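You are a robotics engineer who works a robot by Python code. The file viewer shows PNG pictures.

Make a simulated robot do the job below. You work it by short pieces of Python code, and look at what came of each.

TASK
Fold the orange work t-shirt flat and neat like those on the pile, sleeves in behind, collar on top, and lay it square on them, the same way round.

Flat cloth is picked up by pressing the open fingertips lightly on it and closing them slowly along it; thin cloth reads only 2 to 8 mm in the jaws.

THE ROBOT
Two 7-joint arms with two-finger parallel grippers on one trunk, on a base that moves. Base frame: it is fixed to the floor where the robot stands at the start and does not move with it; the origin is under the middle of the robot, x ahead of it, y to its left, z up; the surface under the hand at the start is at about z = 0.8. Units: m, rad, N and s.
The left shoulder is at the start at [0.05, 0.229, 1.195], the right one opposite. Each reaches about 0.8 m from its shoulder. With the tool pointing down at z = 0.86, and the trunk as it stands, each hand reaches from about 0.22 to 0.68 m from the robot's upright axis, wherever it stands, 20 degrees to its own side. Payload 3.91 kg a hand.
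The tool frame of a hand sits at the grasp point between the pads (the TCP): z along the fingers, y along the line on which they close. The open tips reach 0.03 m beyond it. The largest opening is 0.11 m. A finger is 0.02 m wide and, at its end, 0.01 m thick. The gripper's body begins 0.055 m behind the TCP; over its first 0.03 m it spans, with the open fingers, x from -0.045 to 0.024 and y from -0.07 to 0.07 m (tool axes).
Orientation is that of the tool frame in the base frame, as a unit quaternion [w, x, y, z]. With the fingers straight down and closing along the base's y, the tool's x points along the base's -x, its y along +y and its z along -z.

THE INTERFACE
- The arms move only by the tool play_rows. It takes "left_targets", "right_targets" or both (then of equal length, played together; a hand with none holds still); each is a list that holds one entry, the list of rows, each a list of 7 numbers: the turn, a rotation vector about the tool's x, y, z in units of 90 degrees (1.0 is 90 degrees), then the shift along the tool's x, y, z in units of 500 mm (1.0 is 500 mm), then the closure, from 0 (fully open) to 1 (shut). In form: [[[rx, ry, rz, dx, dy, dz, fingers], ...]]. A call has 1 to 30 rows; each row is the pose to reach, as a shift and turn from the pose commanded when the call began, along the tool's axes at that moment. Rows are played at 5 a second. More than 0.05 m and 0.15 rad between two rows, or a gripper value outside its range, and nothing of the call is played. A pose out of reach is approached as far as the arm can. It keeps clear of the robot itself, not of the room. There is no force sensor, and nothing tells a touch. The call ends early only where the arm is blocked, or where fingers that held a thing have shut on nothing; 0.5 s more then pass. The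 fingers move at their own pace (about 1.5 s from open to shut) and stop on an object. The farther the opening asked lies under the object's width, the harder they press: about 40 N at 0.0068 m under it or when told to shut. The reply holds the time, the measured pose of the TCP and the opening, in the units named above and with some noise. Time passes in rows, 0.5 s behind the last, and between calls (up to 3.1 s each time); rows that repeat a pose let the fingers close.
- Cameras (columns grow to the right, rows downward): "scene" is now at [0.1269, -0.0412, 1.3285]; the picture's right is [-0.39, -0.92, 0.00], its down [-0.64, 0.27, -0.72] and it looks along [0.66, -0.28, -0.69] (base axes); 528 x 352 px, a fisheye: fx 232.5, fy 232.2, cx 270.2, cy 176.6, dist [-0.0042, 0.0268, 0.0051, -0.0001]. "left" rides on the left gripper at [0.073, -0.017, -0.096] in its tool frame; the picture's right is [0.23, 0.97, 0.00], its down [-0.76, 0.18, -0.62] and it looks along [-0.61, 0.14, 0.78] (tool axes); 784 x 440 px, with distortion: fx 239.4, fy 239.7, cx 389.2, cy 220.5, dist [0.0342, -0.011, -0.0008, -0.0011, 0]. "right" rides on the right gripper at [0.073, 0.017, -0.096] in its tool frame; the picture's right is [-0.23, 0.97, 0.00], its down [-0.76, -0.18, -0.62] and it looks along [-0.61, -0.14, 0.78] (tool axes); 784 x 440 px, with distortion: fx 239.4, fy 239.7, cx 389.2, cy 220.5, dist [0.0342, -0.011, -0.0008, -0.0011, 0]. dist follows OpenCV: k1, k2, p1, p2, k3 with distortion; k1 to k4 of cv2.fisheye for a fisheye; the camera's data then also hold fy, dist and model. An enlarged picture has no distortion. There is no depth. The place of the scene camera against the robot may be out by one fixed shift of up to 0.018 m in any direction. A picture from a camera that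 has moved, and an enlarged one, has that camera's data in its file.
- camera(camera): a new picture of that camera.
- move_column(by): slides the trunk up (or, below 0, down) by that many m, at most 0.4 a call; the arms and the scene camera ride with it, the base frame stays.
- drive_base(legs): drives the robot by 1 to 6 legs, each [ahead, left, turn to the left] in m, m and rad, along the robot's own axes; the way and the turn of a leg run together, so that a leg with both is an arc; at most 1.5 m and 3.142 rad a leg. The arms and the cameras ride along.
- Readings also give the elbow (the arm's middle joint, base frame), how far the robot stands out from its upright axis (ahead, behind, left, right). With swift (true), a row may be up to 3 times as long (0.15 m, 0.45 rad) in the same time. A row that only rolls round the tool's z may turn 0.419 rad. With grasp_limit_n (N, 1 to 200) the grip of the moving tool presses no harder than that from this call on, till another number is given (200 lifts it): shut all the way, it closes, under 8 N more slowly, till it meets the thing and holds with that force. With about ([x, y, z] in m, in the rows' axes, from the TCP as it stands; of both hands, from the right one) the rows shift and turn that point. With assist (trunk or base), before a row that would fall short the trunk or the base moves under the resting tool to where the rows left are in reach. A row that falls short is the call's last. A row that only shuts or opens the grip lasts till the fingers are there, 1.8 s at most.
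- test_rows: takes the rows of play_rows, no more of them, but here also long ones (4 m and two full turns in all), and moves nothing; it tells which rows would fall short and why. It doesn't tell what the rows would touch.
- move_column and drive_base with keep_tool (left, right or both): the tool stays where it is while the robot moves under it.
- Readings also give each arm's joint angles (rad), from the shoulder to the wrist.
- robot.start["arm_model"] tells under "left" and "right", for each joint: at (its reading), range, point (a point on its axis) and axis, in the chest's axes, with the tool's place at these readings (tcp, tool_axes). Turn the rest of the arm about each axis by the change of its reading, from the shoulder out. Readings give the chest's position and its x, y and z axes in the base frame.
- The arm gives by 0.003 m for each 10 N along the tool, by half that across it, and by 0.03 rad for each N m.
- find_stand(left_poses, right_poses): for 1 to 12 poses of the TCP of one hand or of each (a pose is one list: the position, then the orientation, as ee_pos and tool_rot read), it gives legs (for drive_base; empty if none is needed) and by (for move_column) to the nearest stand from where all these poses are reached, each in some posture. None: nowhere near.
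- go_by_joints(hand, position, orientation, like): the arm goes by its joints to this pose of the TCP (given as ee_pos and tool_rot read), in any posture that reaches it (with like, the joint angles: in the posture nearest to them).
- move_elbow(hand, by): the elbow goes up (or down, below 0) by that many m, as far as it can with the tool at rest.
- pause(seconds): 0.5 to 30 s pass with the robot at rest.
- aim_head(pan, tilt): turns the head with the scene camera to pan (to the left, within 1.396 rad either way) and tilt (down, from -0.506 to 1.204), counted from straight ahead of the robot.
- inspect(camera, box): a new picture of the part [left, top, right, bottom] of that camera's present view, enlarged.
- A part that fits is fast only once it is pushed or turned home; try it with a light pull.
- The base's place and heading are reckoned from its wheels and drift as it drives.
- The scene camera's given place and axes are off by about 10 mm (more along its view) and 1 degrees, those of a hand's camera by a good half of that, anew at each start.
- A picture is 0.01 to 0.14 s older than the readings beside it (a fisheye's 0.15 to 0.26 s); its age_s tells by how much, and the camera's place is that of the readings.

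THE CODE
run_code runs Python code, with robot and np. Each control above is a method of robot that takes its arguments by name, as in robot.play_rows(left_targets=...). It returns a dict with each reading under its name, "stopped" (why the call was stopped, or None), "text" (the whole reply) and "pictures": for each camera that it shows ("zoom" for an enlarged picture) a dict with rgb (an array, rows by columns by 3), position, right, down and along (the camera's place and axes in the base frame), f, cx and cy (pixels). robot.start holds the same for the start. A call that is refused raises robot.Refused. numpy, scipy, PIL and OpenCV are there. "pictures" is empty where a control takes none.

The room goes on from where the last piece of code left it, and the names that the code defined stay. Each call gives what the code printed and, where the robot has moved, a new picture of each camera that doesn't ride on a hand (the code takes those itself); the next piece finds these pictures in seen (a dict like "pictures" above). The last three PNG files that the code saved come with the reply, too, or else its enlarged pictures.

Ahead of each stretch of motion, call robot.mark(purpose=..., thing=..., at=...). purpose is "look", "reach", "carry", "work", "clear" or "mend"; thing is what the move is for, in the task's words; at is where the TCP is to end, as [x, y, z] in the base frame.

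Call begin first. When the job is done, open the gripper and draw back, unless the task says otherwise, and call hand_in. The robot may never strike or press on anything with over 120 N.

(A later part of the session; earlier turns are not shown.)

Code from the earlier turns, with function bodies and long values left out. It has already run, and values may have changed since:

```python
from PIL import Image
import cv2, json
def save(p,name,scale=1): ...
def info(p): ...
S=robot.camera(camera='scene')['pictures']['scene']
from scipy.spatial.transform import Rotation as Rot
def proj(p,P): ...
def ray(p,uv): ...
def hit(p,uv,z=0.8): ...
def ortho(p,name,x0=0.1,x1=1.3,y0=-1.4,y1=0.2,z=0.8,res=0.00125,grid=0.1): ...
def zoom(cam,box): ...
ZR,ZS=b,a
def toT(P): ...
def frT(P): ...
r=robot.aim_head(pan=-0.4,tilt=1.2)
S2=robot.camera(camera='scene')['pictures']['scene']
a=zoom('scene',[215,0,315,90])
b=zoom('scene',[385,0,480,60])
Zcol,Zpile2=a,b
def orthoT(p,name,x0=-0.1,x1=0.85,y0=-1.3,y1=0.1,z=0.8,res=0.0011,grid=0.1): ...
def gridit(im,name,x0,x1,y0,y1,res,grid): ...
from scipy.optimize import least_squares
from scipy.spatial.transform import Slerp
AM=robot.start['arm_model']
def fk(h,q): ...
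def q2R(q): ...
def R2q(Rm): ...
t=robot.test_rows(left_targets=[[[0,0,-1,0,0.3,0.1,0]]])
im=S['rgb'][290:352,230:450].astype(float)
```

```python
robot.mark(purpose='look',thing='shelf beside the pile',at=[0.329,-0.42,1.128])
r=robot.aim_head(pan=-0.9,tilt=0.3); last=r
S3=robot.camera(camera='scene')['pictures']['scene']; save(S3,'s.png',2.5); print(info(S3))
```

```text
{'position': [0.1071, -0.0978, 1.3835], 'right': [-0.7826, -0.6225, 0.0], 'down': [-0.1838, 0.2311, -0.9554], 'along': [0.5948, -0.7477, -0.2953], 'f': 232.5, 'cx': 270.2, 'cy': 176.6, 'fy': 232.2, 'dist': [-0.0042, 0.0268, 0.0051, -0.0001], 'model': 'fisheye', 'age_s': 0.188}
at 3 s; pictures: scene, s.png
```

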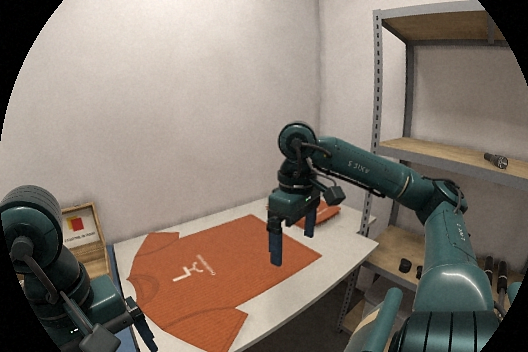

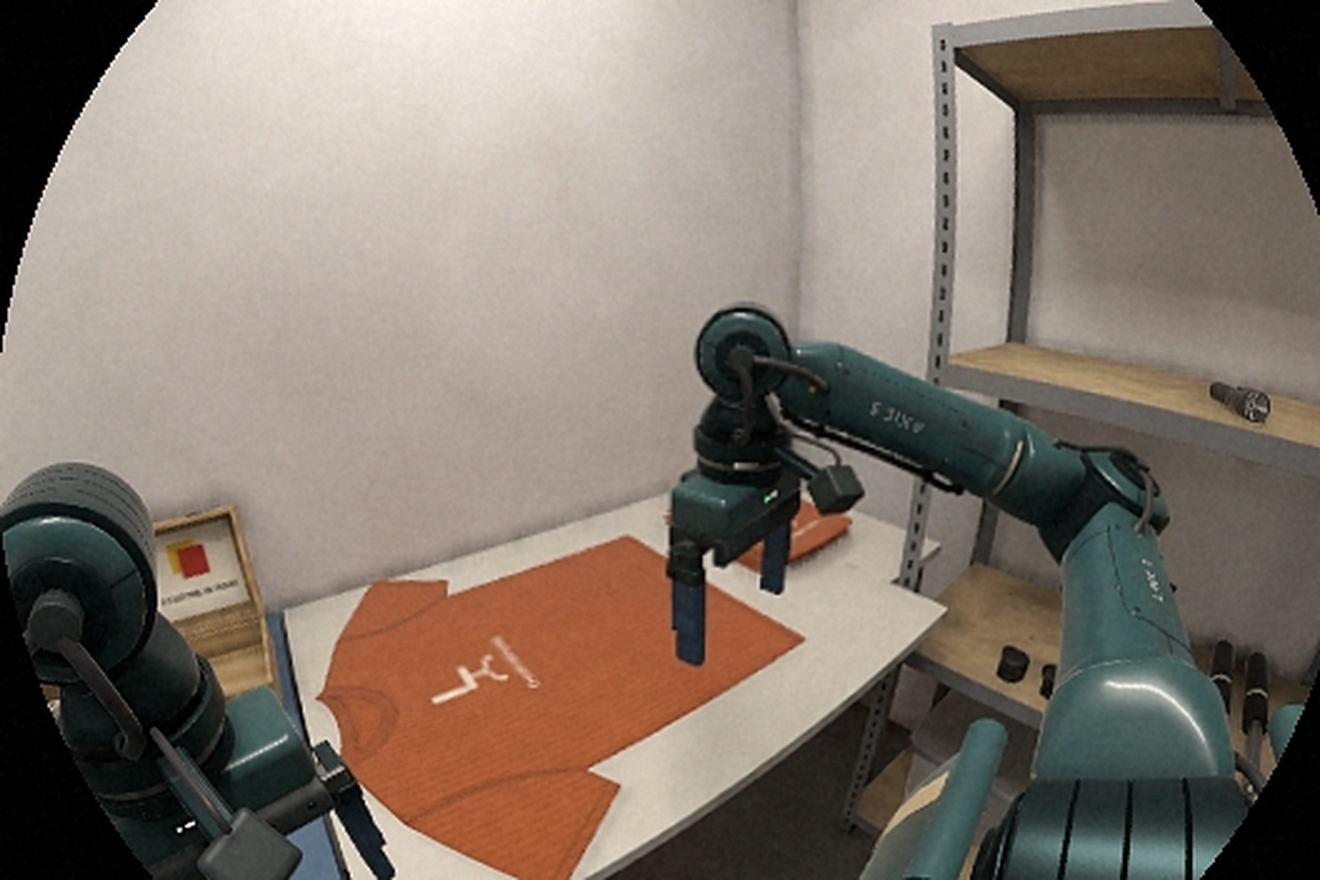

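```python
Z3=zoom('scene',[105,185,385,352]); save(Z3,'a.png',2)
ZL=zoom('left',[0,0,420,300]); save(ZL,'b.png',1.6)
Z3b=zoom('scene',[110,215,230,335]); save(Z3b,'c.png',2)
```

```text
at 3 s; pictures: a.png, b.png, c.png
```

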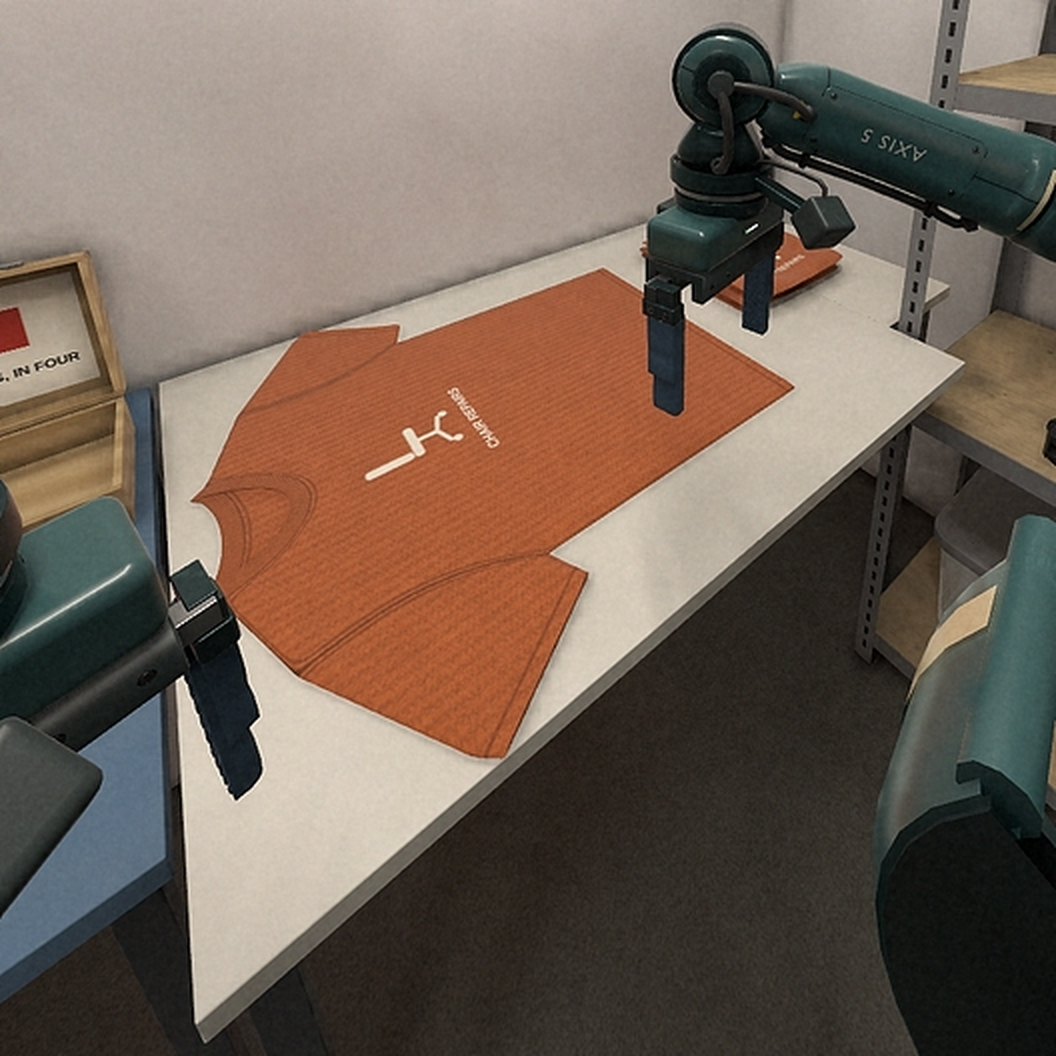

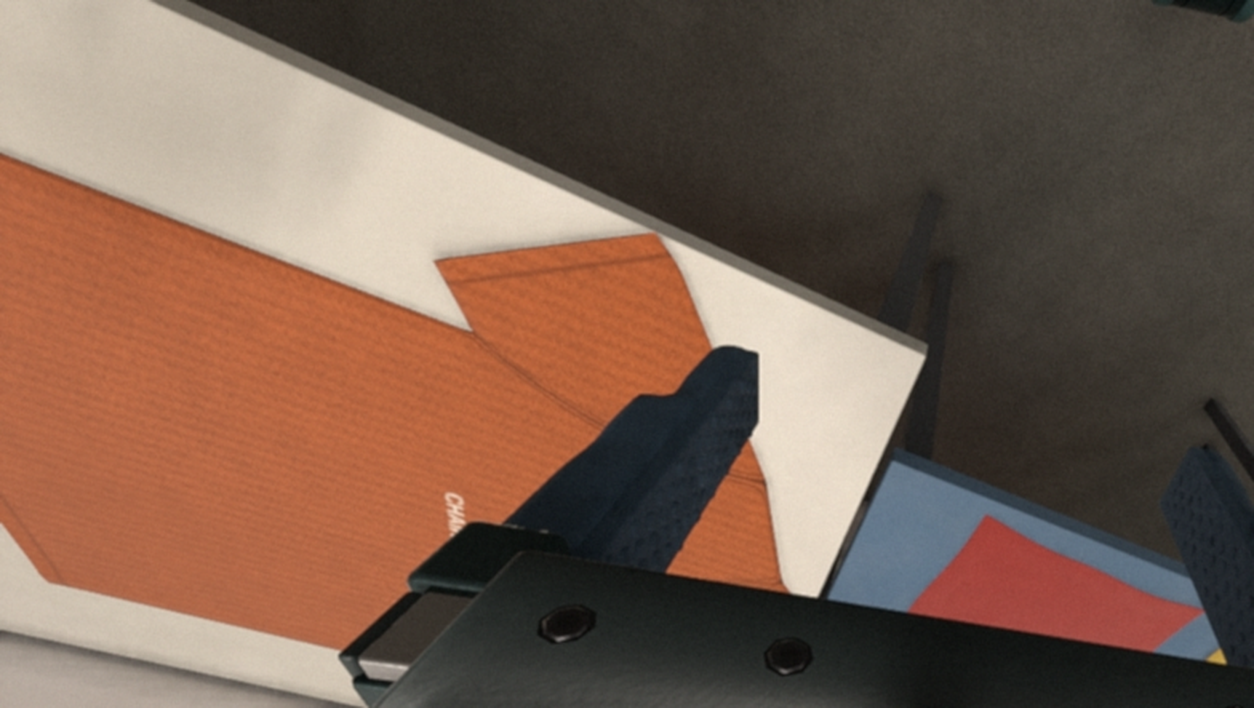

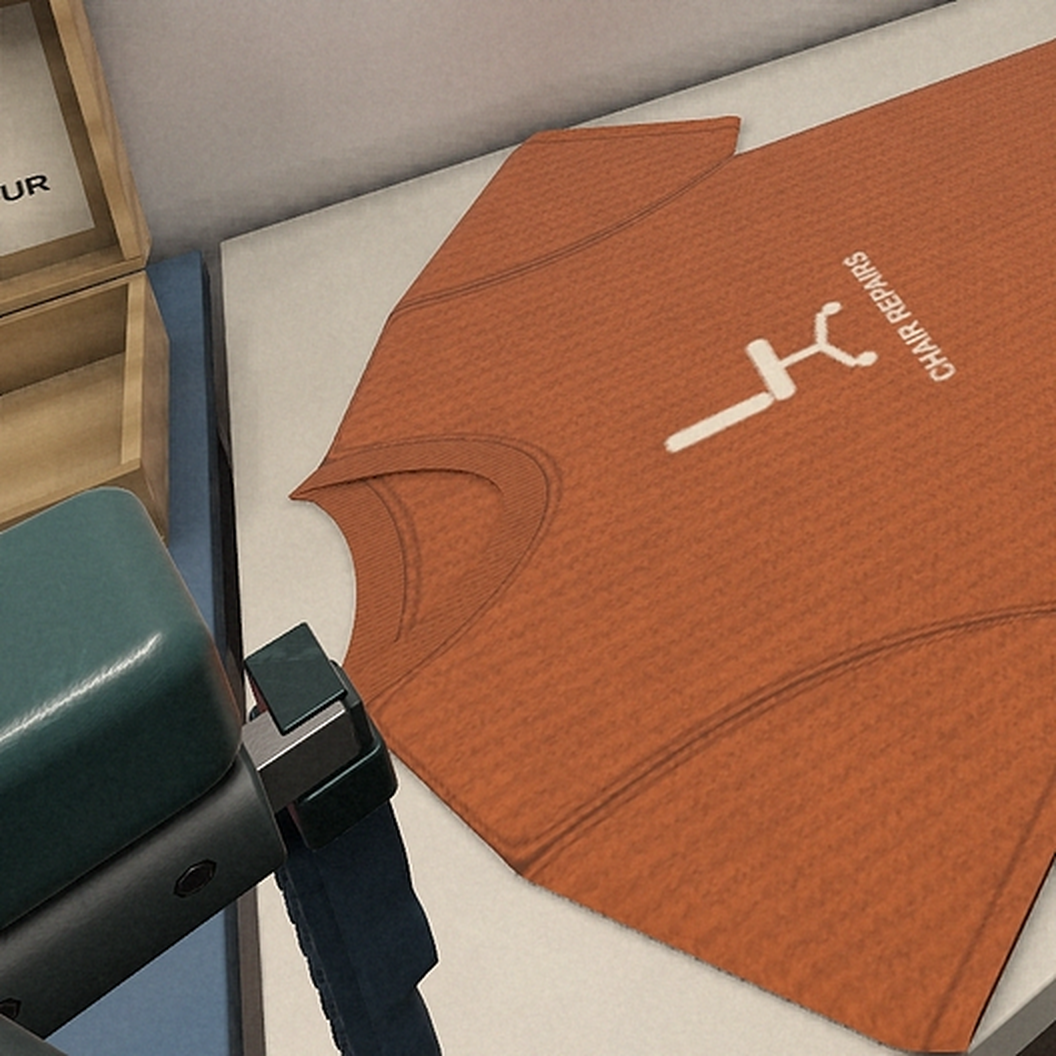

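```python
CAL={'scene':np.zeros(9),'left':np.zeros(9),'right':np.zeros(9)}
HEAD=0.0
def fix(p,cam,c=None,head=0.0):
    c=CAL[cam] if c is None else c
    A=np.array([p['right'],p['down'],p['along']]).T
    u,_,vt=np.linalg.svd(A); A=u@vt
    A2=A@cv2.Rodrigues(np.array(c[:3],float))[0]
    q=dict(p); q['position']=np.array(p['position'])+A@c[3:6]+Rot.from_euler('z',head).apply(c[6:9]); q['right'],q['down'],q['along']=A2.T
    return q
for nm,z in dict(ZR=ZR,ZS=ZS,Z3=Z3,ZL=ZL,Zcol=Zcol).items(): print(nm,np.round(z['along'],3),z['f'],z['cx'],z['cy'])
obs=[]
def add(p,cam,s,d):
    for k,v in d.items(): obs.append((p,cam,k,(np.array(v)+0.5)/s-0.5))
add(ZR,'right',1.6,dict(tabFL=(1226,133),tabFR=(39,151),extFL=(153,287),extBR=(297,590),hemN=(410,286),pitN=(829,281),slvA=(813,237),slvB=(986,138),neckN=(1059,403),back=(909,439)))
add(ZS,'scene',1.6,dict(tabFL=(46,618),tabFR=(796,489),extFR=(824,405),extFL=(706,424),hemN=(552,446),hemF=(376,285),slvA=(303,513),slvB=(222,586),slvFA=(180,291),pitF=(177,304),pitN=(277,489),neckN=(44,431),back=(147,394),Rp=(474,386),Rm=(591,346),Lm=(121,496)))
add(Z3,'scene',2,dict(tabFL=(196,1025),tabFR=(964,363),tabBL=(159,383),extFR=(948,285),hemN=(795,387),hemF=(605,268),slvA=(587,572),slvB=(505,756),slvFA=(398,325),pitF=(398,343),pitN=(550,553),neckF=(190,500),shN=(301,676),back=(367,478),Rp=(669,411),Rm=(756,331),Lm=(248,789)))
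add(ZL,'left',1.6,dict(tabFL=(926,353),slvA=(435,261),slvB=(657,234),pitN=(472,331),hemF=(50,581),shN=(766,481)))
add(Zcol,'scene',1.6,dict(neckN=(190,483),neckF=(149,261),shN=(371,683),shF=(234,80),back=(524,347),Lm=(440,514)))
st=robot.start
Pl,Rl=np.array(st['left_ee_pos']),q2R(st['left_tool_rot']); Pr,Rr=np.array(st['right_ee_pos']),q2R(st['right_tool_rot'])
known=dict(Rp=Pr+Rr@[0,0.06,0.03],Rm=Pr+Rr@[0,-0.06,0.03],Lm=Pl+Rl@[0,-0.06,0.03])
names=sorted({o[2] for o in obs}-set(known))
x0=np.concatenate([np.zeros(21),[0.8]]+[hit(*[(o[0],o[3]) for o in obs if o[2]==n][0])[0][:2] for n in names])
def unpack(x):
    c={'scene':x[:9],'left':np.r_[x[9:15],0,0,0],'right':np.r_[x[15:21],0,0,0]}
    P={n:np.r_[x[22+2*i:24+2*i],x[21]+(0 if n[:3] in('tab','ext') else 0.003)] for i,n in enumerate(names)}; P.update(known)
    return c,P
def res(x,v=False):
    c,P=unpack(x); out=[]
    for p,cam,k,uv in obs:
        e=(proj(fix(p,cam,c[cam]),P[k])-uv); out+=list(e/(3 if k in known else 1.0))
        if v and np.abs(e).max()>1.5: print(cam,k,e)
    sig=np.r_[[0.012]*3,[0.007]*2,0.01,[0.009]*3,([0.008]*3+[0.005]*3)*2]
    return np.r_[out,x[:21]/sig]
sol=least_squares(res,x0,loss='soft_l1'); res(sol.x,True)
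c,P=unpack(sol.x); print(c, 'z',sol.x[21])
CAL=c
d=P['tabFL']-P['tabFR']; TH=np.arctan2(-d[0],d[1]); O=P['tabFL']*[1,1,0]; RT=Rot.from_euler('z',TH).as_matrix(); print(TH,O)
for n in names: print(n,toT(P[n]))
orthoT(fix(Z3,'scene'),'a.png',z=sol.x[21]+0.003);
```

```text
ZR [ 0.612 -0.145 -0.777] 308.8 466.9 222.0
ZS [ 0.663 -0.28  -0.694] 338.6 78.8 291.2
Z3 [ 0.595 -0.748 -0.295] 300.1 325.7 85.1
ZL [ 0.61   0.141 -0.78 ] 352.1 606.9 326.9
Zcol [ 0.334 -0.141 -0.932] 924.7 290.8 889.8
scene Rp [1.246 5.046]
scene Rm [1.8   5.602]
scene Rp [5.608 1.514]
scene Rm [4.028 2.083]
scene Lm [ 1.742 -7.786]
scene Lm [-4.386 -1.585]
{'scene': array([-0.011,  0.005,  0.011, -0.012, -0.004,  0.003,  0.013,  0.011, -0.003]), 'left': array([-0.005, -0.006, -0.002,  0.   ,  0.007, -0.004,  0.   ,  0.   ,  0.   ]), 'right': array([ 0.002, -0.003,  0.001, -0.003,  0.007, -0.003,  0.   ,  0.   ,  0.   ])} z 0.8063563054630306
-0.219170807596343 [ 0.455 -0.058  0.   ]
back [ 0.361 -0.189  0.809]
extBR [ 0.756 -1.207  0.806]
extFL [ 0.13  -0.981  0.806]
extFR [ 0.134 -1.201  0.806]
hemF [ 0.626 -0.729  0.809]
hemN [ 0.131 -0.722  0.809]
neckF [ 0.456 -0.022  0.809]
neckN [ 0.301 -0.022  0.809]
pitF [ 0.629 -0.31   0.809]
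pitN [ 0.13  -0.31   0.809]
shF [ 0.59  -0.082  0.809]
shN [ 0.168 -0.083  0.809]
slvA [ 0.085 -0.329  0.809]
slvB [ 0.001 -0.194  0.809]
slvFA [ 0.682 -0.329  0.809]
tabBL [0.759 0.    0.806]
tabFL [0.    0.    0.806]
tabFR [-0.    -0.975  0.806]
at 3 s; pictures: a.png
```

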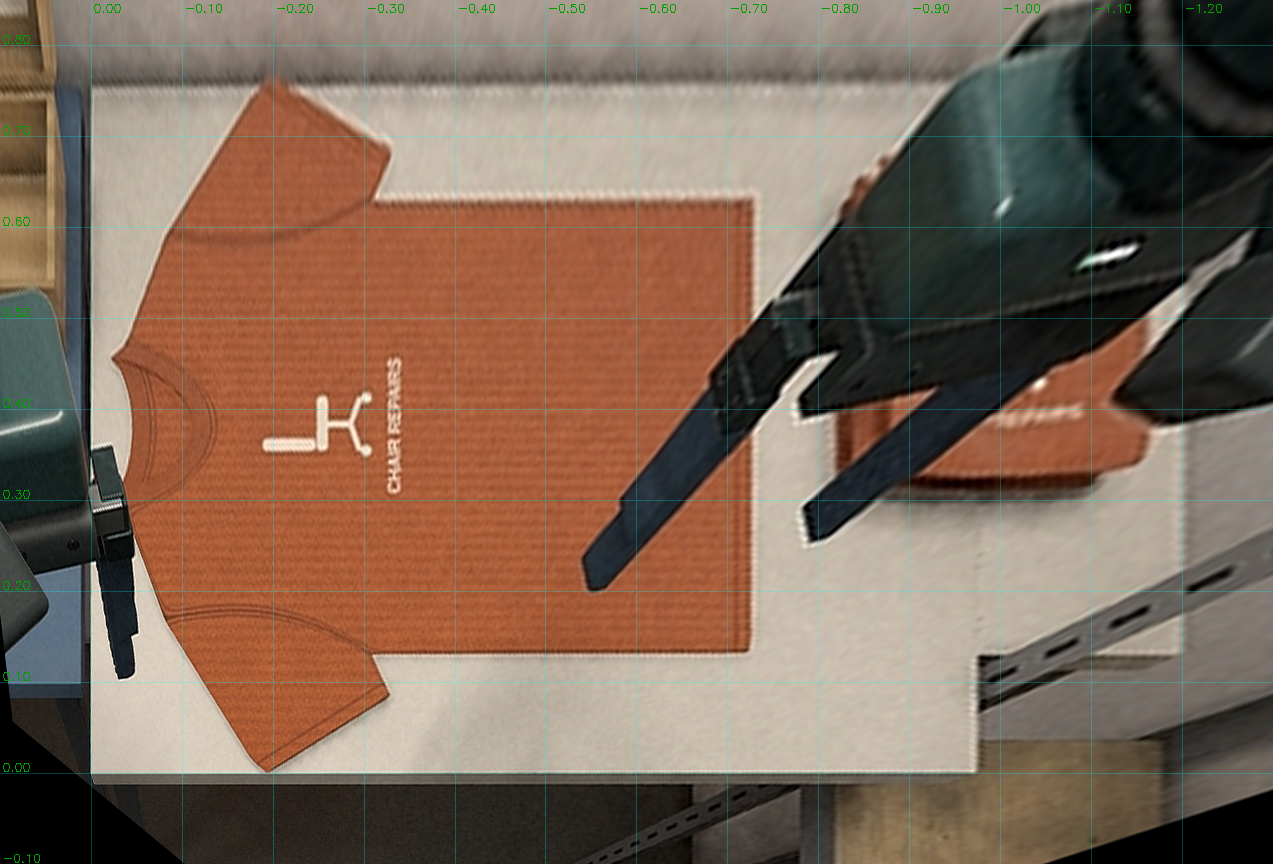

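```python
ZT=0.803
print('green thing',[hit(fix(ZL,'left'),np.array([[1155,3],[1235,20]])/1.6,z) for z in (0.15,0.3)])
def baseT():
    x,y,h=last['robot x, y, heading']; p=toT([x,y,0]); return p[0],p[1],h-TH
def leg_to(X,Y,H):
    x,y,h=baseT(); d=Rot.from_euler('z',-h).apply([X-x,Y-y,0])[:2]; th=H-h
    if abs(th)>1e-4:
        V=np.array([[np.sin(th),-(1-np.cos(th))],[1-np.cos(th),np.sin(th)]])/th; d=np.linalg.solve(V,d)
    return [float(d[0]),float(d[1]),float(th)]
def status(r=None):
    r=r or last
    print('t',r['clock'],'stopped',r['stopped'],'base',np.round(baseT(),3),'chest z',r['chest position'][2],'out',r['stands out'])
    for h in ('left','right'):
        Rm=RT.T@q2R(r[h+'_tool_rot'])
        print(h,np.round(toT(r[h+'_ee_pos']),4).tolist(),'z',np.round(Rm[:,2],2),'x',np.round(Rm[:,0],2),'w',r[h+'_width'],'elbow',toT(r[h+'_elbow']),'q',r[h+'_joint angles'])
lg=leg_to(-0.26,-0.31,0); print(lg)
robot.mark(purpose='reach',thing='orange t-shirt',at=frT([0.242,-0.07,0.835]).tolist())
t0=last['clock']
last=robot.drive_base(legs=[lg]); status()
last=robot.aim_head(pan=-0.1,tilt=0.72); status()
```

```text
green thing [array([[0.159, 0.164, 0.15 ],
       [0.15 , 0.282, 0.15 ]]), array([[0.176, 0.133, 0.3  ],
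       [0.168, 0.234, 0.3  ]])]
[0.1652338950947771, -0.28801981954133626, -0.218170807596343]
t 6.1 stopped None base [-0.26  -0.314  0.   ] chest z 1.1946 out [0.41, 0.3, 0.3, 0.6]
left [0.089, -0.3526, 1.1163] z [ 0. -0. -1.] x [-1.   -0.01 -0.  ] w 0.11 elbow [ 0.087 -0.054  1.268] q [1.803, 0.148, -1.449, 1.754, -1.318, 1.677, -1.506]
right [0.0673, -0.7308, 1.1281] z [ 0.01 -0.   -1.  ] x [-1.   -0.   -0.01] w 0.11 elbow [-0.189 -0.849  1.211] q [2.759, 1.541, -2.356, 2.016, -1.367, 1.916, -2.641]
t 7.6 stopped None base [-0.259 -0.314  0.   ] chest z 1.1946 out [0.41, 0.3, 0.3, 0.6]
left [0.0892, -0.353, 1.1162] z [ 0. -0. -1.] x [-1.   -0.01 -0.  ] w 0.11 elbow [ 0.087 -0.054  1.268] q [1.803, 0.148, -1.447, 1.754, -1.318, 1.677, -1.506]
right [0.0674, -0.7313, 1.128] z [ 0.01 -0.   -1.  ] x [-1.   -0.   -0.01] w 0.11 elbow [-0.189 -0.849  1.211] q [2.759, 1.541, -2.356, 2.016, -1.367, 1.916, -2.641]
at 8 s; pictures: scene
```

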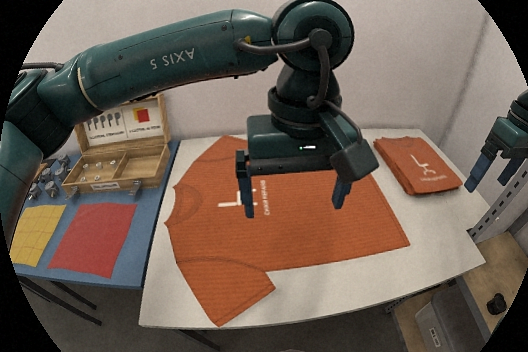

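```python
def headnow(): return last['robot x, y, heading'][2]
def shot(cam): return fix(robot.camera(camera=cam)['pictures'][cam],cam,head=headnow())
def zf(cam,box): return fix(zoom(cam,box),cam,head=headnow())
def mosaic(name,cam='scene',x0=-0.1,x1=0.85,y0=-1.3,y1=0.1,z=None,res=0.0011,grid=0.1,tile=110):
    z=ZT+0.004 if z is None else z
    base=shot(cam); H,Wd=base['rgb'].shape[:2]
    ys=np.arange(y1,y0,-res); xs=np.arange(x1,x0,-res); Y,X=np.meshgrid(ys,xs); Pw=frT(np.stack([X,Y,np.full_like(X,z)],-1))
    uv=proj(base,Pw).astype(np.float32); im=cv2.remap(base['rgb'],uv[...,0],uv[...,1],cv2.INTER_CUBIC)
    ok=(uv[...,0]>=0)&(uv[...,0]<Wd)&(uv[...,1]>=0)&(uv[...,1]<H)
    u0,v0=uv[ok].min(0); u1,v1=uv[ok].max(0)
    nu=int(np.ceil((u1-u0)/tile)); nv=int(np.ceil((v1-v0)/tile))
    for i in range(nu):
        for j in range(nv):
            a0,a1=u0+(u1-u0)*i/nu,u0+(u1-u0)*(i+1)/nu; b0,b1=v0+(v1-v0)*j/nv,v0+(v1-v0)*(j+1)/nv
            m=ok&(uv[...,0]>=a0)&(uv[...,0]<=a1)&(uv[...,1]>=b0)&(uv[...,1]<=b1)
            if m.sum()<50: continue
            try: zz=zf(cam,[max(a0-4,0),max(b0-4,0),min(a1+5,Wd),min(b1+5,H)])
            except robot.Refused: continue
            w=proj(zz,Pw).astype(np.float32); h2,w2=zz['rgb'].shape[:2]
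            m&=(w[...,0]>=0)&(w[...,0]<w2-1)&(w[...,1]>=0)&(w[...,1]<h2-1)
            im[m]=cv2.remap(zz['rgb'],w[...,0],w[...,1],cv2.INTER_CUBIC)[m]
    gridit(im,name,x0,x1,y0,y1,res,grid); return im
mosaic('a.png'); mosaic('b.png',cam='right',tile=250)
Zp3=zf('scene',[368,120,468,205]); save(Zp3,'c.png',2)
```

```text
at 8 s; pictures: a.png, b.png, c.png
```

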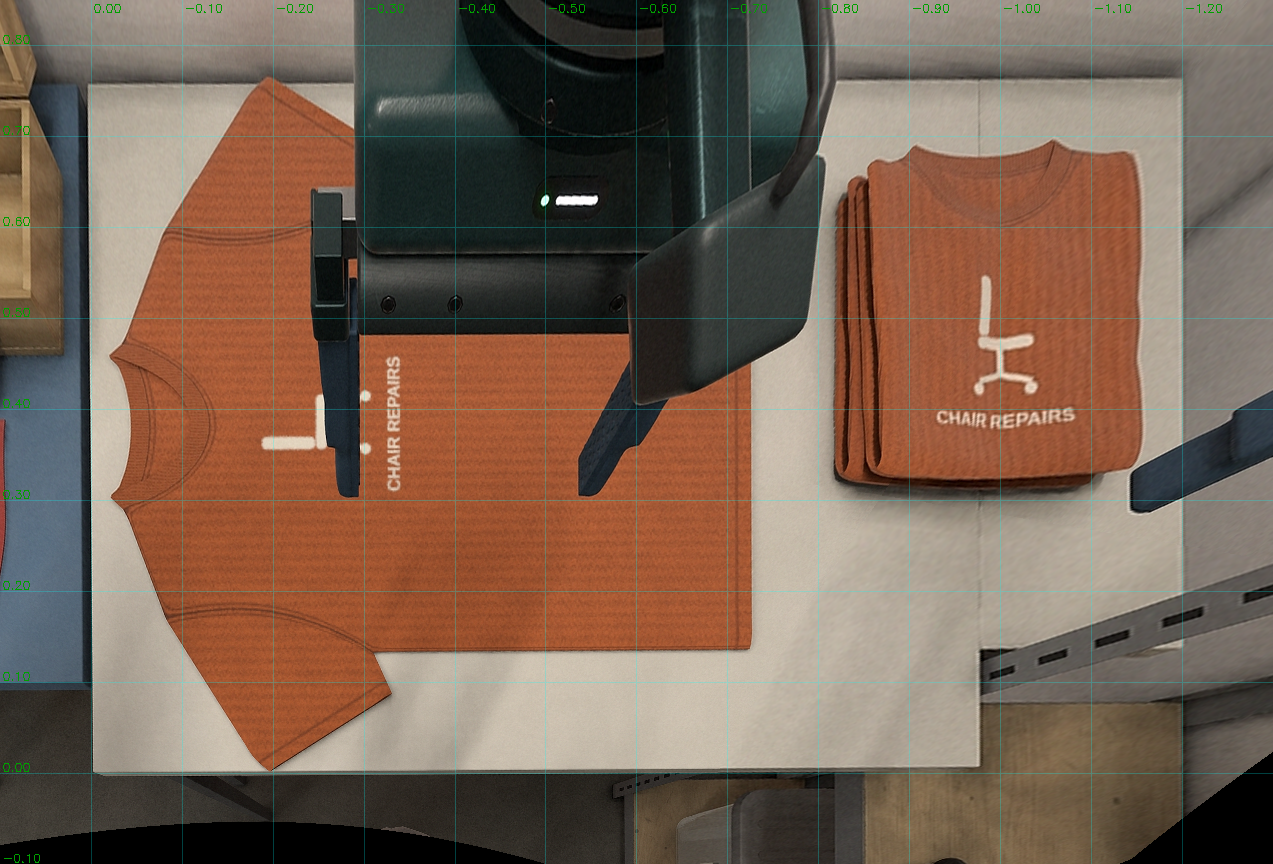

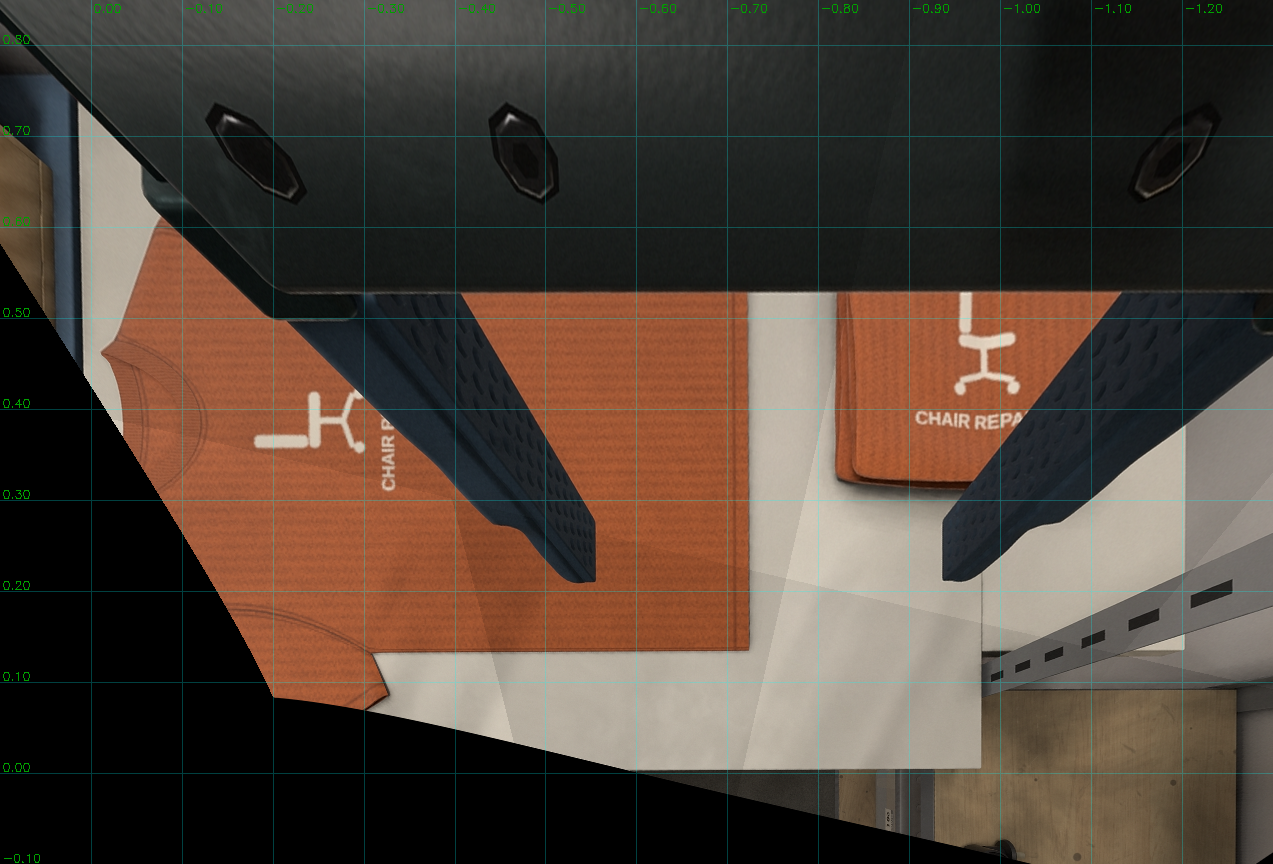

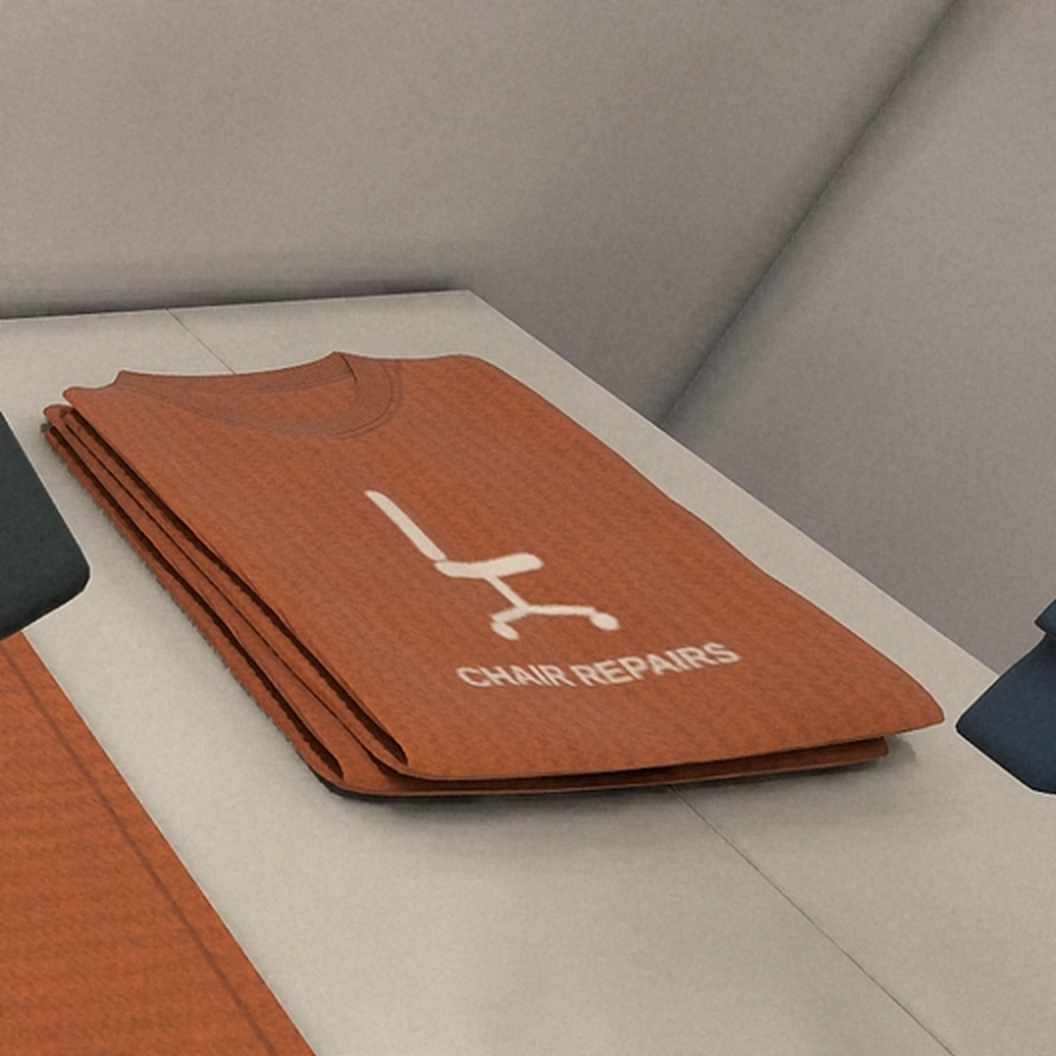

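```python
def tri(views):
    A=np.zeros((3,3)); b=np.zeros(3)
    for p,uv in views:
        d=ray(p,uv)[0]; M=np.eye(3)-np.outer(d,d); A+=M; b+=M@np.array(p['position'])
    X=np.linalg.solve(A,b)
    return toT(X),[round(float(np.linalg.norm(proj(p,X)-uv)),1) for p,uv in views]
Rn=shot('right'); Sn=shot('scene')
def m2T(c,r,z=None): return np.array([0.85-r*0.0011,0.1-c*0.0011,ZT+0.004 if z is None else z])
for nm,a,b in (('wheelL',(978,388),(960,388)),('wheelR',(1031,387),(1013,387)),('C',(942,415),(921,417))):
    print(nm,tri([(Sn,proj(Sn,frT(m2T(*a)))),(Rn,proj(Rn,frT(m2T(*b))))]))
mosaic('a.png',x0=0.25,x1=0.72,y0=-1.22,y1=-0.72,z=0.835,res=0.0005,grid=0.05)
uv=proj(Rn,frT([0.15,-0.724,ZT])); print(uv)
save(zf('right',[uv[0]-50,uv[1]-30,uv[0]+50,uv[1]+30]),'b.png',1.5)
uv=proj(Rn,frT([0.1,-0.32,ZT])); print(uv)
save(zf('right',[uv[0]-50,max(uv[1]-30,0),uv[0]+50,uv[1]+30]),'c.png',1.5)
```

```text
wheelL (array([ 0.396, -0.941,  0.834]), [0.0, 0.0])
wheelR (array([ 0.396, -0.995,  0.835]), [0.0, 0.0])
C (array([ 0.364, -0.9  ,  0.837]), [0.2, 0.2])
[406.169 135.243]
[686.783  31.371]
at 8 s; pictures: a.png, b.png, c.png
```

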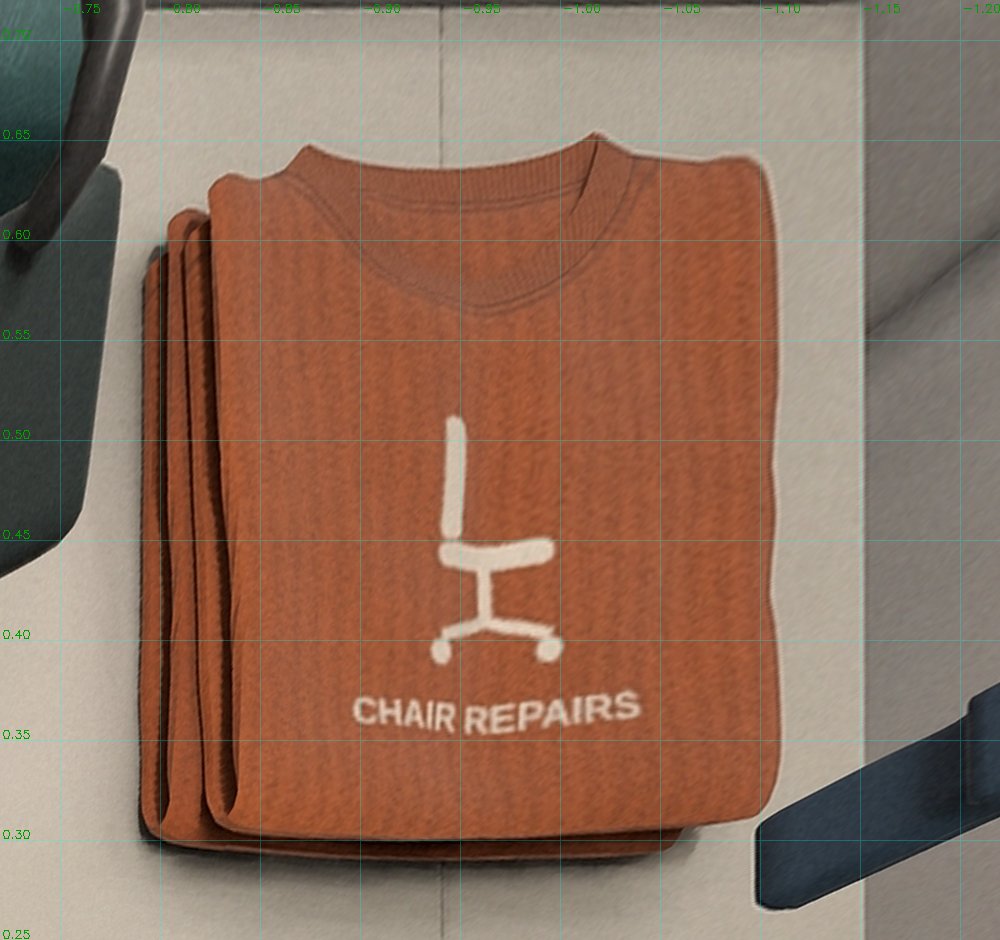

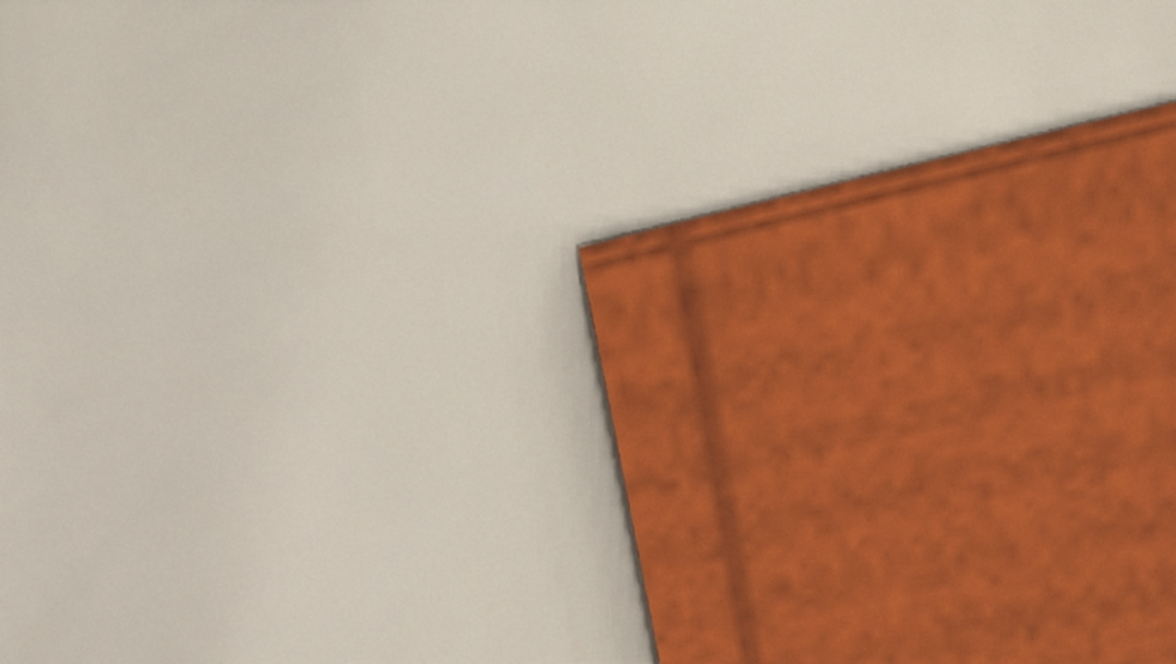

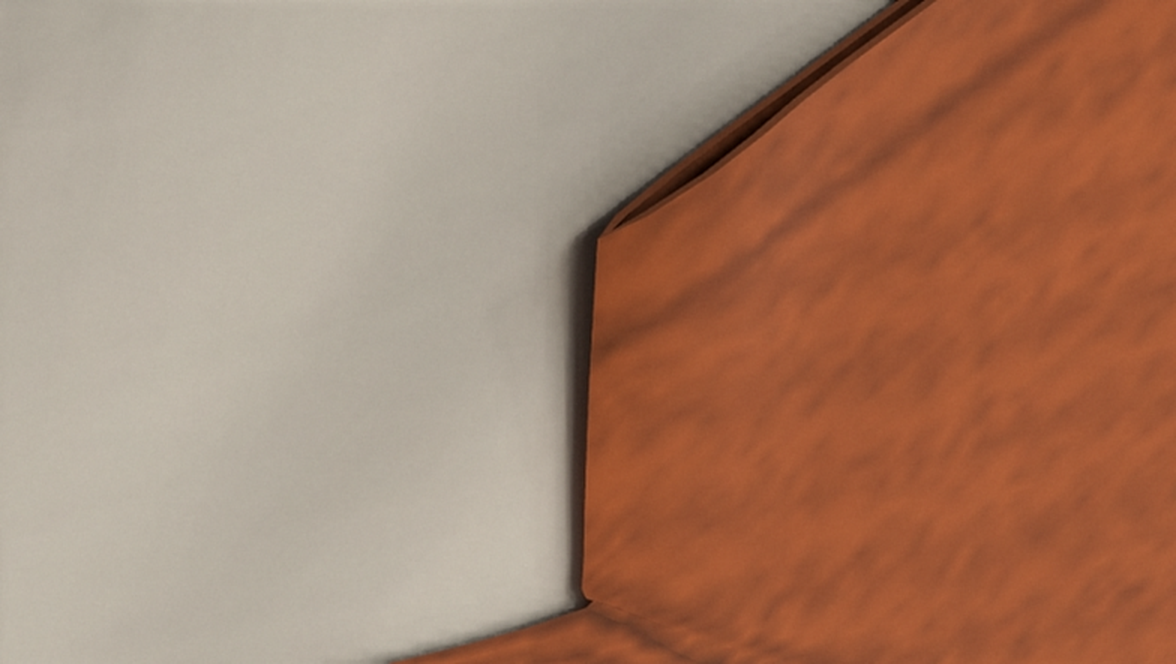

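```python
from scipy.interpolate import PchipInterpolator
R0=np.diag([-1.,1,-1]); D=np.pi/180
def ori(yaw=0,tilt=0,toward=0):
    # fingers lean by tilt (deg) so that they point toward the heading 'toward' (deg, table frame)
    ax=np.array([np.sin(toward*D),-np.cos(toward*D),0])
    return Rot.from_rotvec(ax*tilt*D).as_matrix()@Rot.from_euler('z',yaw*D).as_matrix()@R0
TIP=np.array([0,0,0.03])
CMD={}; GR={'left':0.0,'right':0.0}
def sync(hs=('left','right')):
    for h in hs: CMD[h]=(toT(last[h+'_ee_pos']),RT.T@q2R(last[h+'_tool_rot']))
def tipof(h,meas=True):
    p,Rm=(toT(last[h+'_ee_pos']),RT.T@q2R(last[h+'_tool_rot'])) if meas else CMD[h]
    return p+Rm@TIP
def cl(w): return float(np.clip(1-w/0.11,0,1))
def path(h,wps,n,ease=0.25,start=None):
    # wps: (fraction, tip, R, closure); returns n poses (tcp, R, closure)
    p0,Ra=(CMD[h] if start is None else start[:2]); g0=GR[h] if start is None else start[2]
    ts=[0]+[w[0] for w in wps]; Ps=[p0+Ra@TIP]+[np.array(w[1],float) for w in wps]
    Rs=[Ra]; Gs=[g0]
    for w in wps: Rs.append(Rs[-1] if w[2] is None else w[2]); Gs.append(Gs[-1] if w[3] is None else w[3])
    u=np.linspace(0,1,401); v=np.clip(np.minimum(u,1-u)/ease,0,1) if ease else np.ones_like(u)
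    if ease: v=0.15+0.85*v
    s=np.r_[0,np.cumsum((v[1:]+v[:-1])/2)]; s/=s[-1]; s=np.clip(np.interp(np.arange(1,n+1)/n,u,s),0,1)
    Pi=PchipInterpolator(ts,np.array(Ps))(s); Ri=Slerp(ts,Rot.from_matrix(np.array(Rs)))(s).as_matrix(); Gi=np.interp(s,ts,Gs)
    return [(Pi[i]-Ri[i]@TIP,Ri[i],float(Gi[i])) for i in range(n)]
def rows(h,poses):
    p0,Ra=CMD[h]; out=[]
    for p,Rm,g in poses: out.append([float(x) for x in np.r_[Rot.from_matrix(Ra.T@Rm).as_rotvec()/(np.pi/2),Ra.T@(p-p0)/0.5,g]])
    return out
def steps(h,poses):
    a=[CMD[h]]+[p[:2] for p in poses]
    return round(max(np.linalg.norm(a[i+1][0]-a[i][0]) for i in range(len(poses))),3),round(max(Rot.from_matrix(a[i][1].T@a[i+1][1]).magnitude() for i in range(len(poses))),3)
def test(**P):
    for h in P: print(h,'max step',steps(h,P[h]))
    k=max(1,int(np.ceil(len(list(P.values())[0])/30)))
    print(robot.test_rows(**{h+'_targets':[rows(h,P[h][::-1][::k][::-1])] for h in P})['text'])
def play(opts={},**P):
    global last
    last=robot.play_rows(**{h+'_targets':[rows(h,P[h])] for h in P},**opts)
    for h in P: CMD[h]=P[h][-1][:2]; GR[h]=P[h][-1][2]
    if last['stopped']: print('STOPPED',last['text'])
    for h in P: print(h,'tip',np.round(tipof(h),4).tolist(),'err',np.round(tipof(h)-tipof(h,False),4).tolist(),'w',last[h+'_width'],'elbow',toT(last[h+'_elbow']),'q',last[h+'_joint angles'])
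    return last
sync()
XF=0.239
PL=path('left',[(0.7,[XF-0.01,-0.085,0.90],ori(80),cl(0.065)),(1,[XF,-0.074,0.835],ori(90),cl(0.06))],16)
PR=path('right',[(0.7,[XF-0.01,-0.706,0.90],ori(-80),cl(0.065)),(1,[XF,-0.705,0.835],ori(-90),cl(0.06))],16)
test(left=PL,right=PR)
def rest(h,P,y,yaw): return path(h,[(0.15,[XF,y,0.803],None,1),(0.55,[0.33,y,1.07],None,None),(1,[0.08,y,0.82],ori(yaw,35,0),None)],14,start=P[-1])
test(left=PL+rest('left',PL,-0.074,90),right=PR+rest('right',PR,-0.705,-90))
```

```text
left max step (np.float64(0.049), 0.158)
right max step (np.float64(0.033), 0.158)
every row is in reach
left max step (np.float64(0.094), 0.158)
right max step (np.float64(0.094), 0.158)
left hand would fall short: row 30 (row 30: joint 5 at its end (1 is at the shoulder); short by 0.028 m and 0.035 rad; another posture of the arm reaches the last pose; with assist the robot looks for a place from which the rows are in reach)
at 8 s; pictures: scene
```

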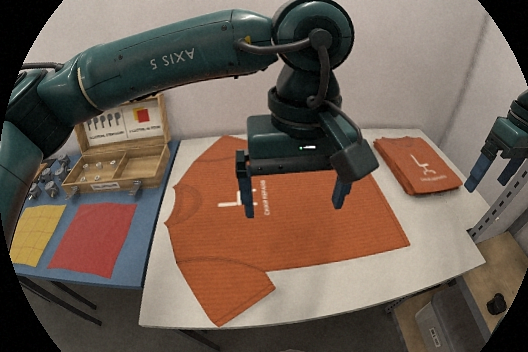

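```python
PL=path('left',[(0.72,[XF-0.01,-0.085,0.90],ori(76),cl(0.065)),(1,[XF,-0.074,0.83],ori(90),cl(0.06))],18)
PR=path('right',[(0.72,[XF-0.01,-0.706,0.90],ori(-76),cl(0.065)),(1,[XF,-0.705,0.83],ori(-90),cl(0.06))],18)
print(steps('left',PL),steps('right',PR))
robot.mark(purpose='reach',thing='orange t-shirt, near fold line at shoulder and hem',at=frT([XF,-0.074,0.835]).tolist())
play(left=PL,right=PR); status()
Lh=shot('left'); Rh=shot('right'); save(Lh,'a.png',1.5); save(Rh,'b.png',1.5)
a=orthoT(Lh,None,x0=0.1,x1=0.4,y0=-0.2,y1=0.05,z=ZT+0.004,res=0.0005,grid=0.05); b=orthoT(Rh,None,x0=0.1,x1=0.4,y0=-0.85,y1=-0.6,z=ZT+0.004,res=0.0005,grid=0.05)
Image.fromarray(np.hstack([a,b])).save('c.png')
```

```text
(np.float64(0.043), 0.129) (np.float64(0.029), 0.13)
left tip [0.2389, -0.0739, 0.83] err [-0.0001, 0.0001, 0.0] w 0.0612 elbow [0.023 0.113 1.142] q [1.374, 0.738, -1.733, 1.489, -1.693, 1.269, -0.798]
right tip [0.2393, -0.7046, 0.8305] err [0.0003, 0.0004, 0.0005] w 0.0601 elbow [-0.014 -0.779  1.195] q [1.639, 0.937, -2.168, 1.353, -1.395, 1.052, -1.21]
t 11.7 stopped None base [-0.259 -0.314  0.   ] chest z 1.1931 out [0.56, 0.3, 0.49, 0.54]
left [0.2391, -0.0739, 0.86] z [-0.01 -0.   -1.  ] x [-0. -1.  0.] w 0.0612 elbow [0.023 0.113 1.142] q [1.374, 0.738, -1.733, 1.489, -1.693, 1.269, -0.798]
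right [0.2392, -0.7047, 0.8605] z [ 0.  0. -1.] x [0. 1. 0.] w 0.0601 elbow [-0.014 -0.779  1.195] q [1.639, 0.937, -2.168, 1.353, -1.395, 1.052, -1.21]
at 12 s; pictures: scene, a.png, b.png, c.png
```

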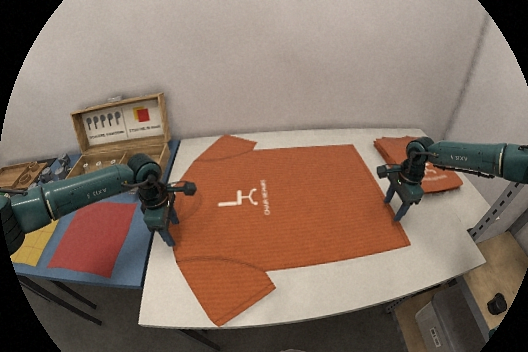

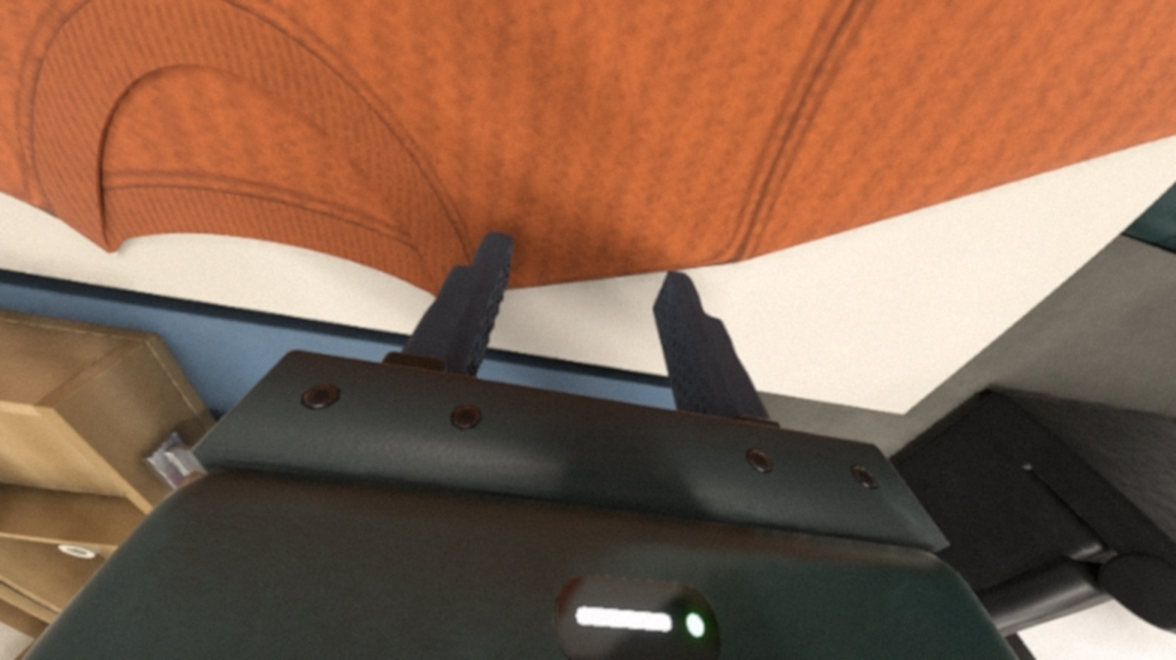

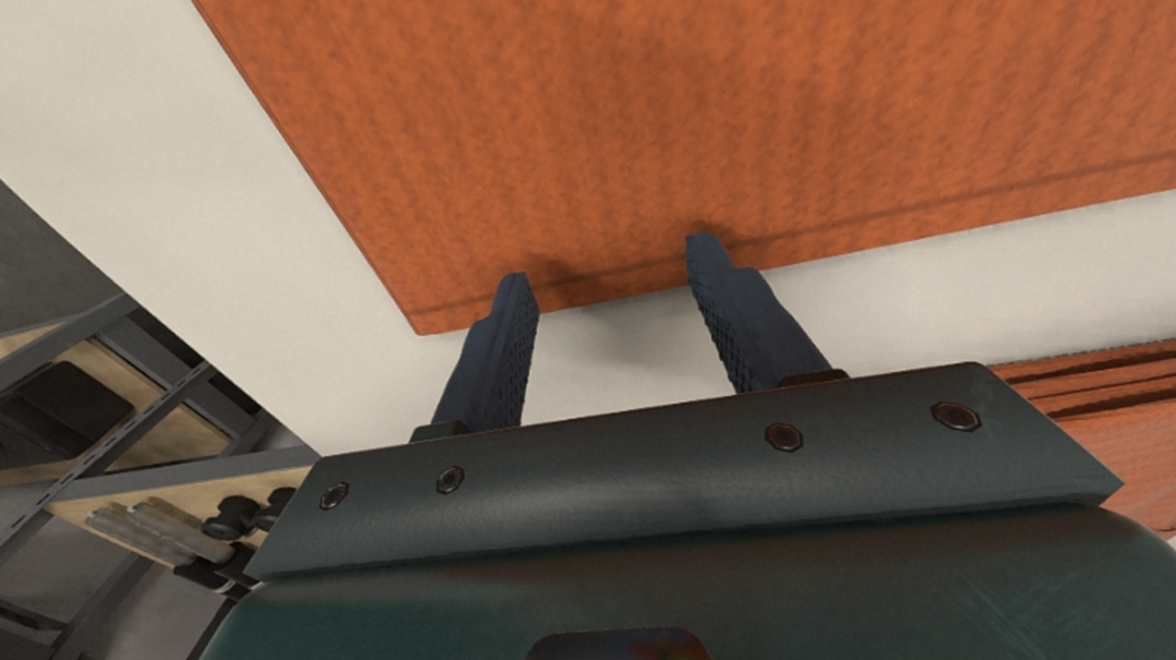

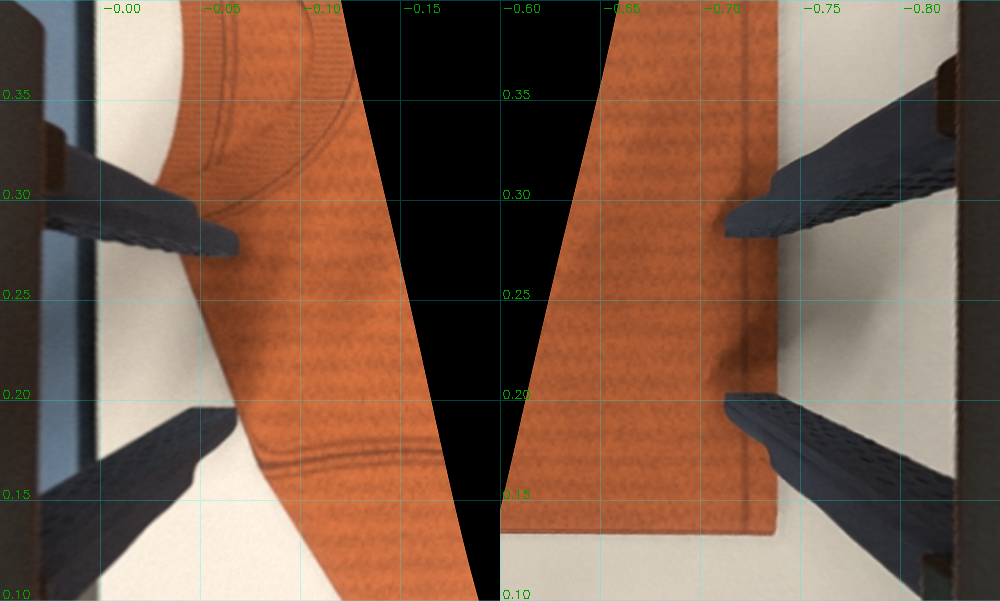

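```python
YL,YR=-0.076,-0.709
play(left=path('left',[(1,[XF+0.001,YL,0.806],None,None)],4),right=path('right',[(1,[XF,YR,0.806],None,None)],4))
Lh2=shot('left'); Rh2=shot('right')
Image.fromarray(np.vstack([zoom('left',[290,110,500,240])['rgb'],zoom('right',[290,110,500,240])['rgb']])).save('a.png')
```

```text
left tip [0.2399, -0.0758, 0.8061] err [-0.0001, 0.0002, 0.0001] w 0.0612 elbow [0.025 0.107 1.131] q [1.33, 0.71, -1.744, 1.443, -1.714, 1.225, -0.806]
right tip [0.2398, -0.709, 0.8063] err [0.0008, 0.0, 0.0003] w 0.0601 elbow [-0.008 -0.774  1.183] q [1.576, 0.915, -2.161, 1.297, -1.388, 1.009, -1.237]
at 13 s; pictures: scene, a.png
```

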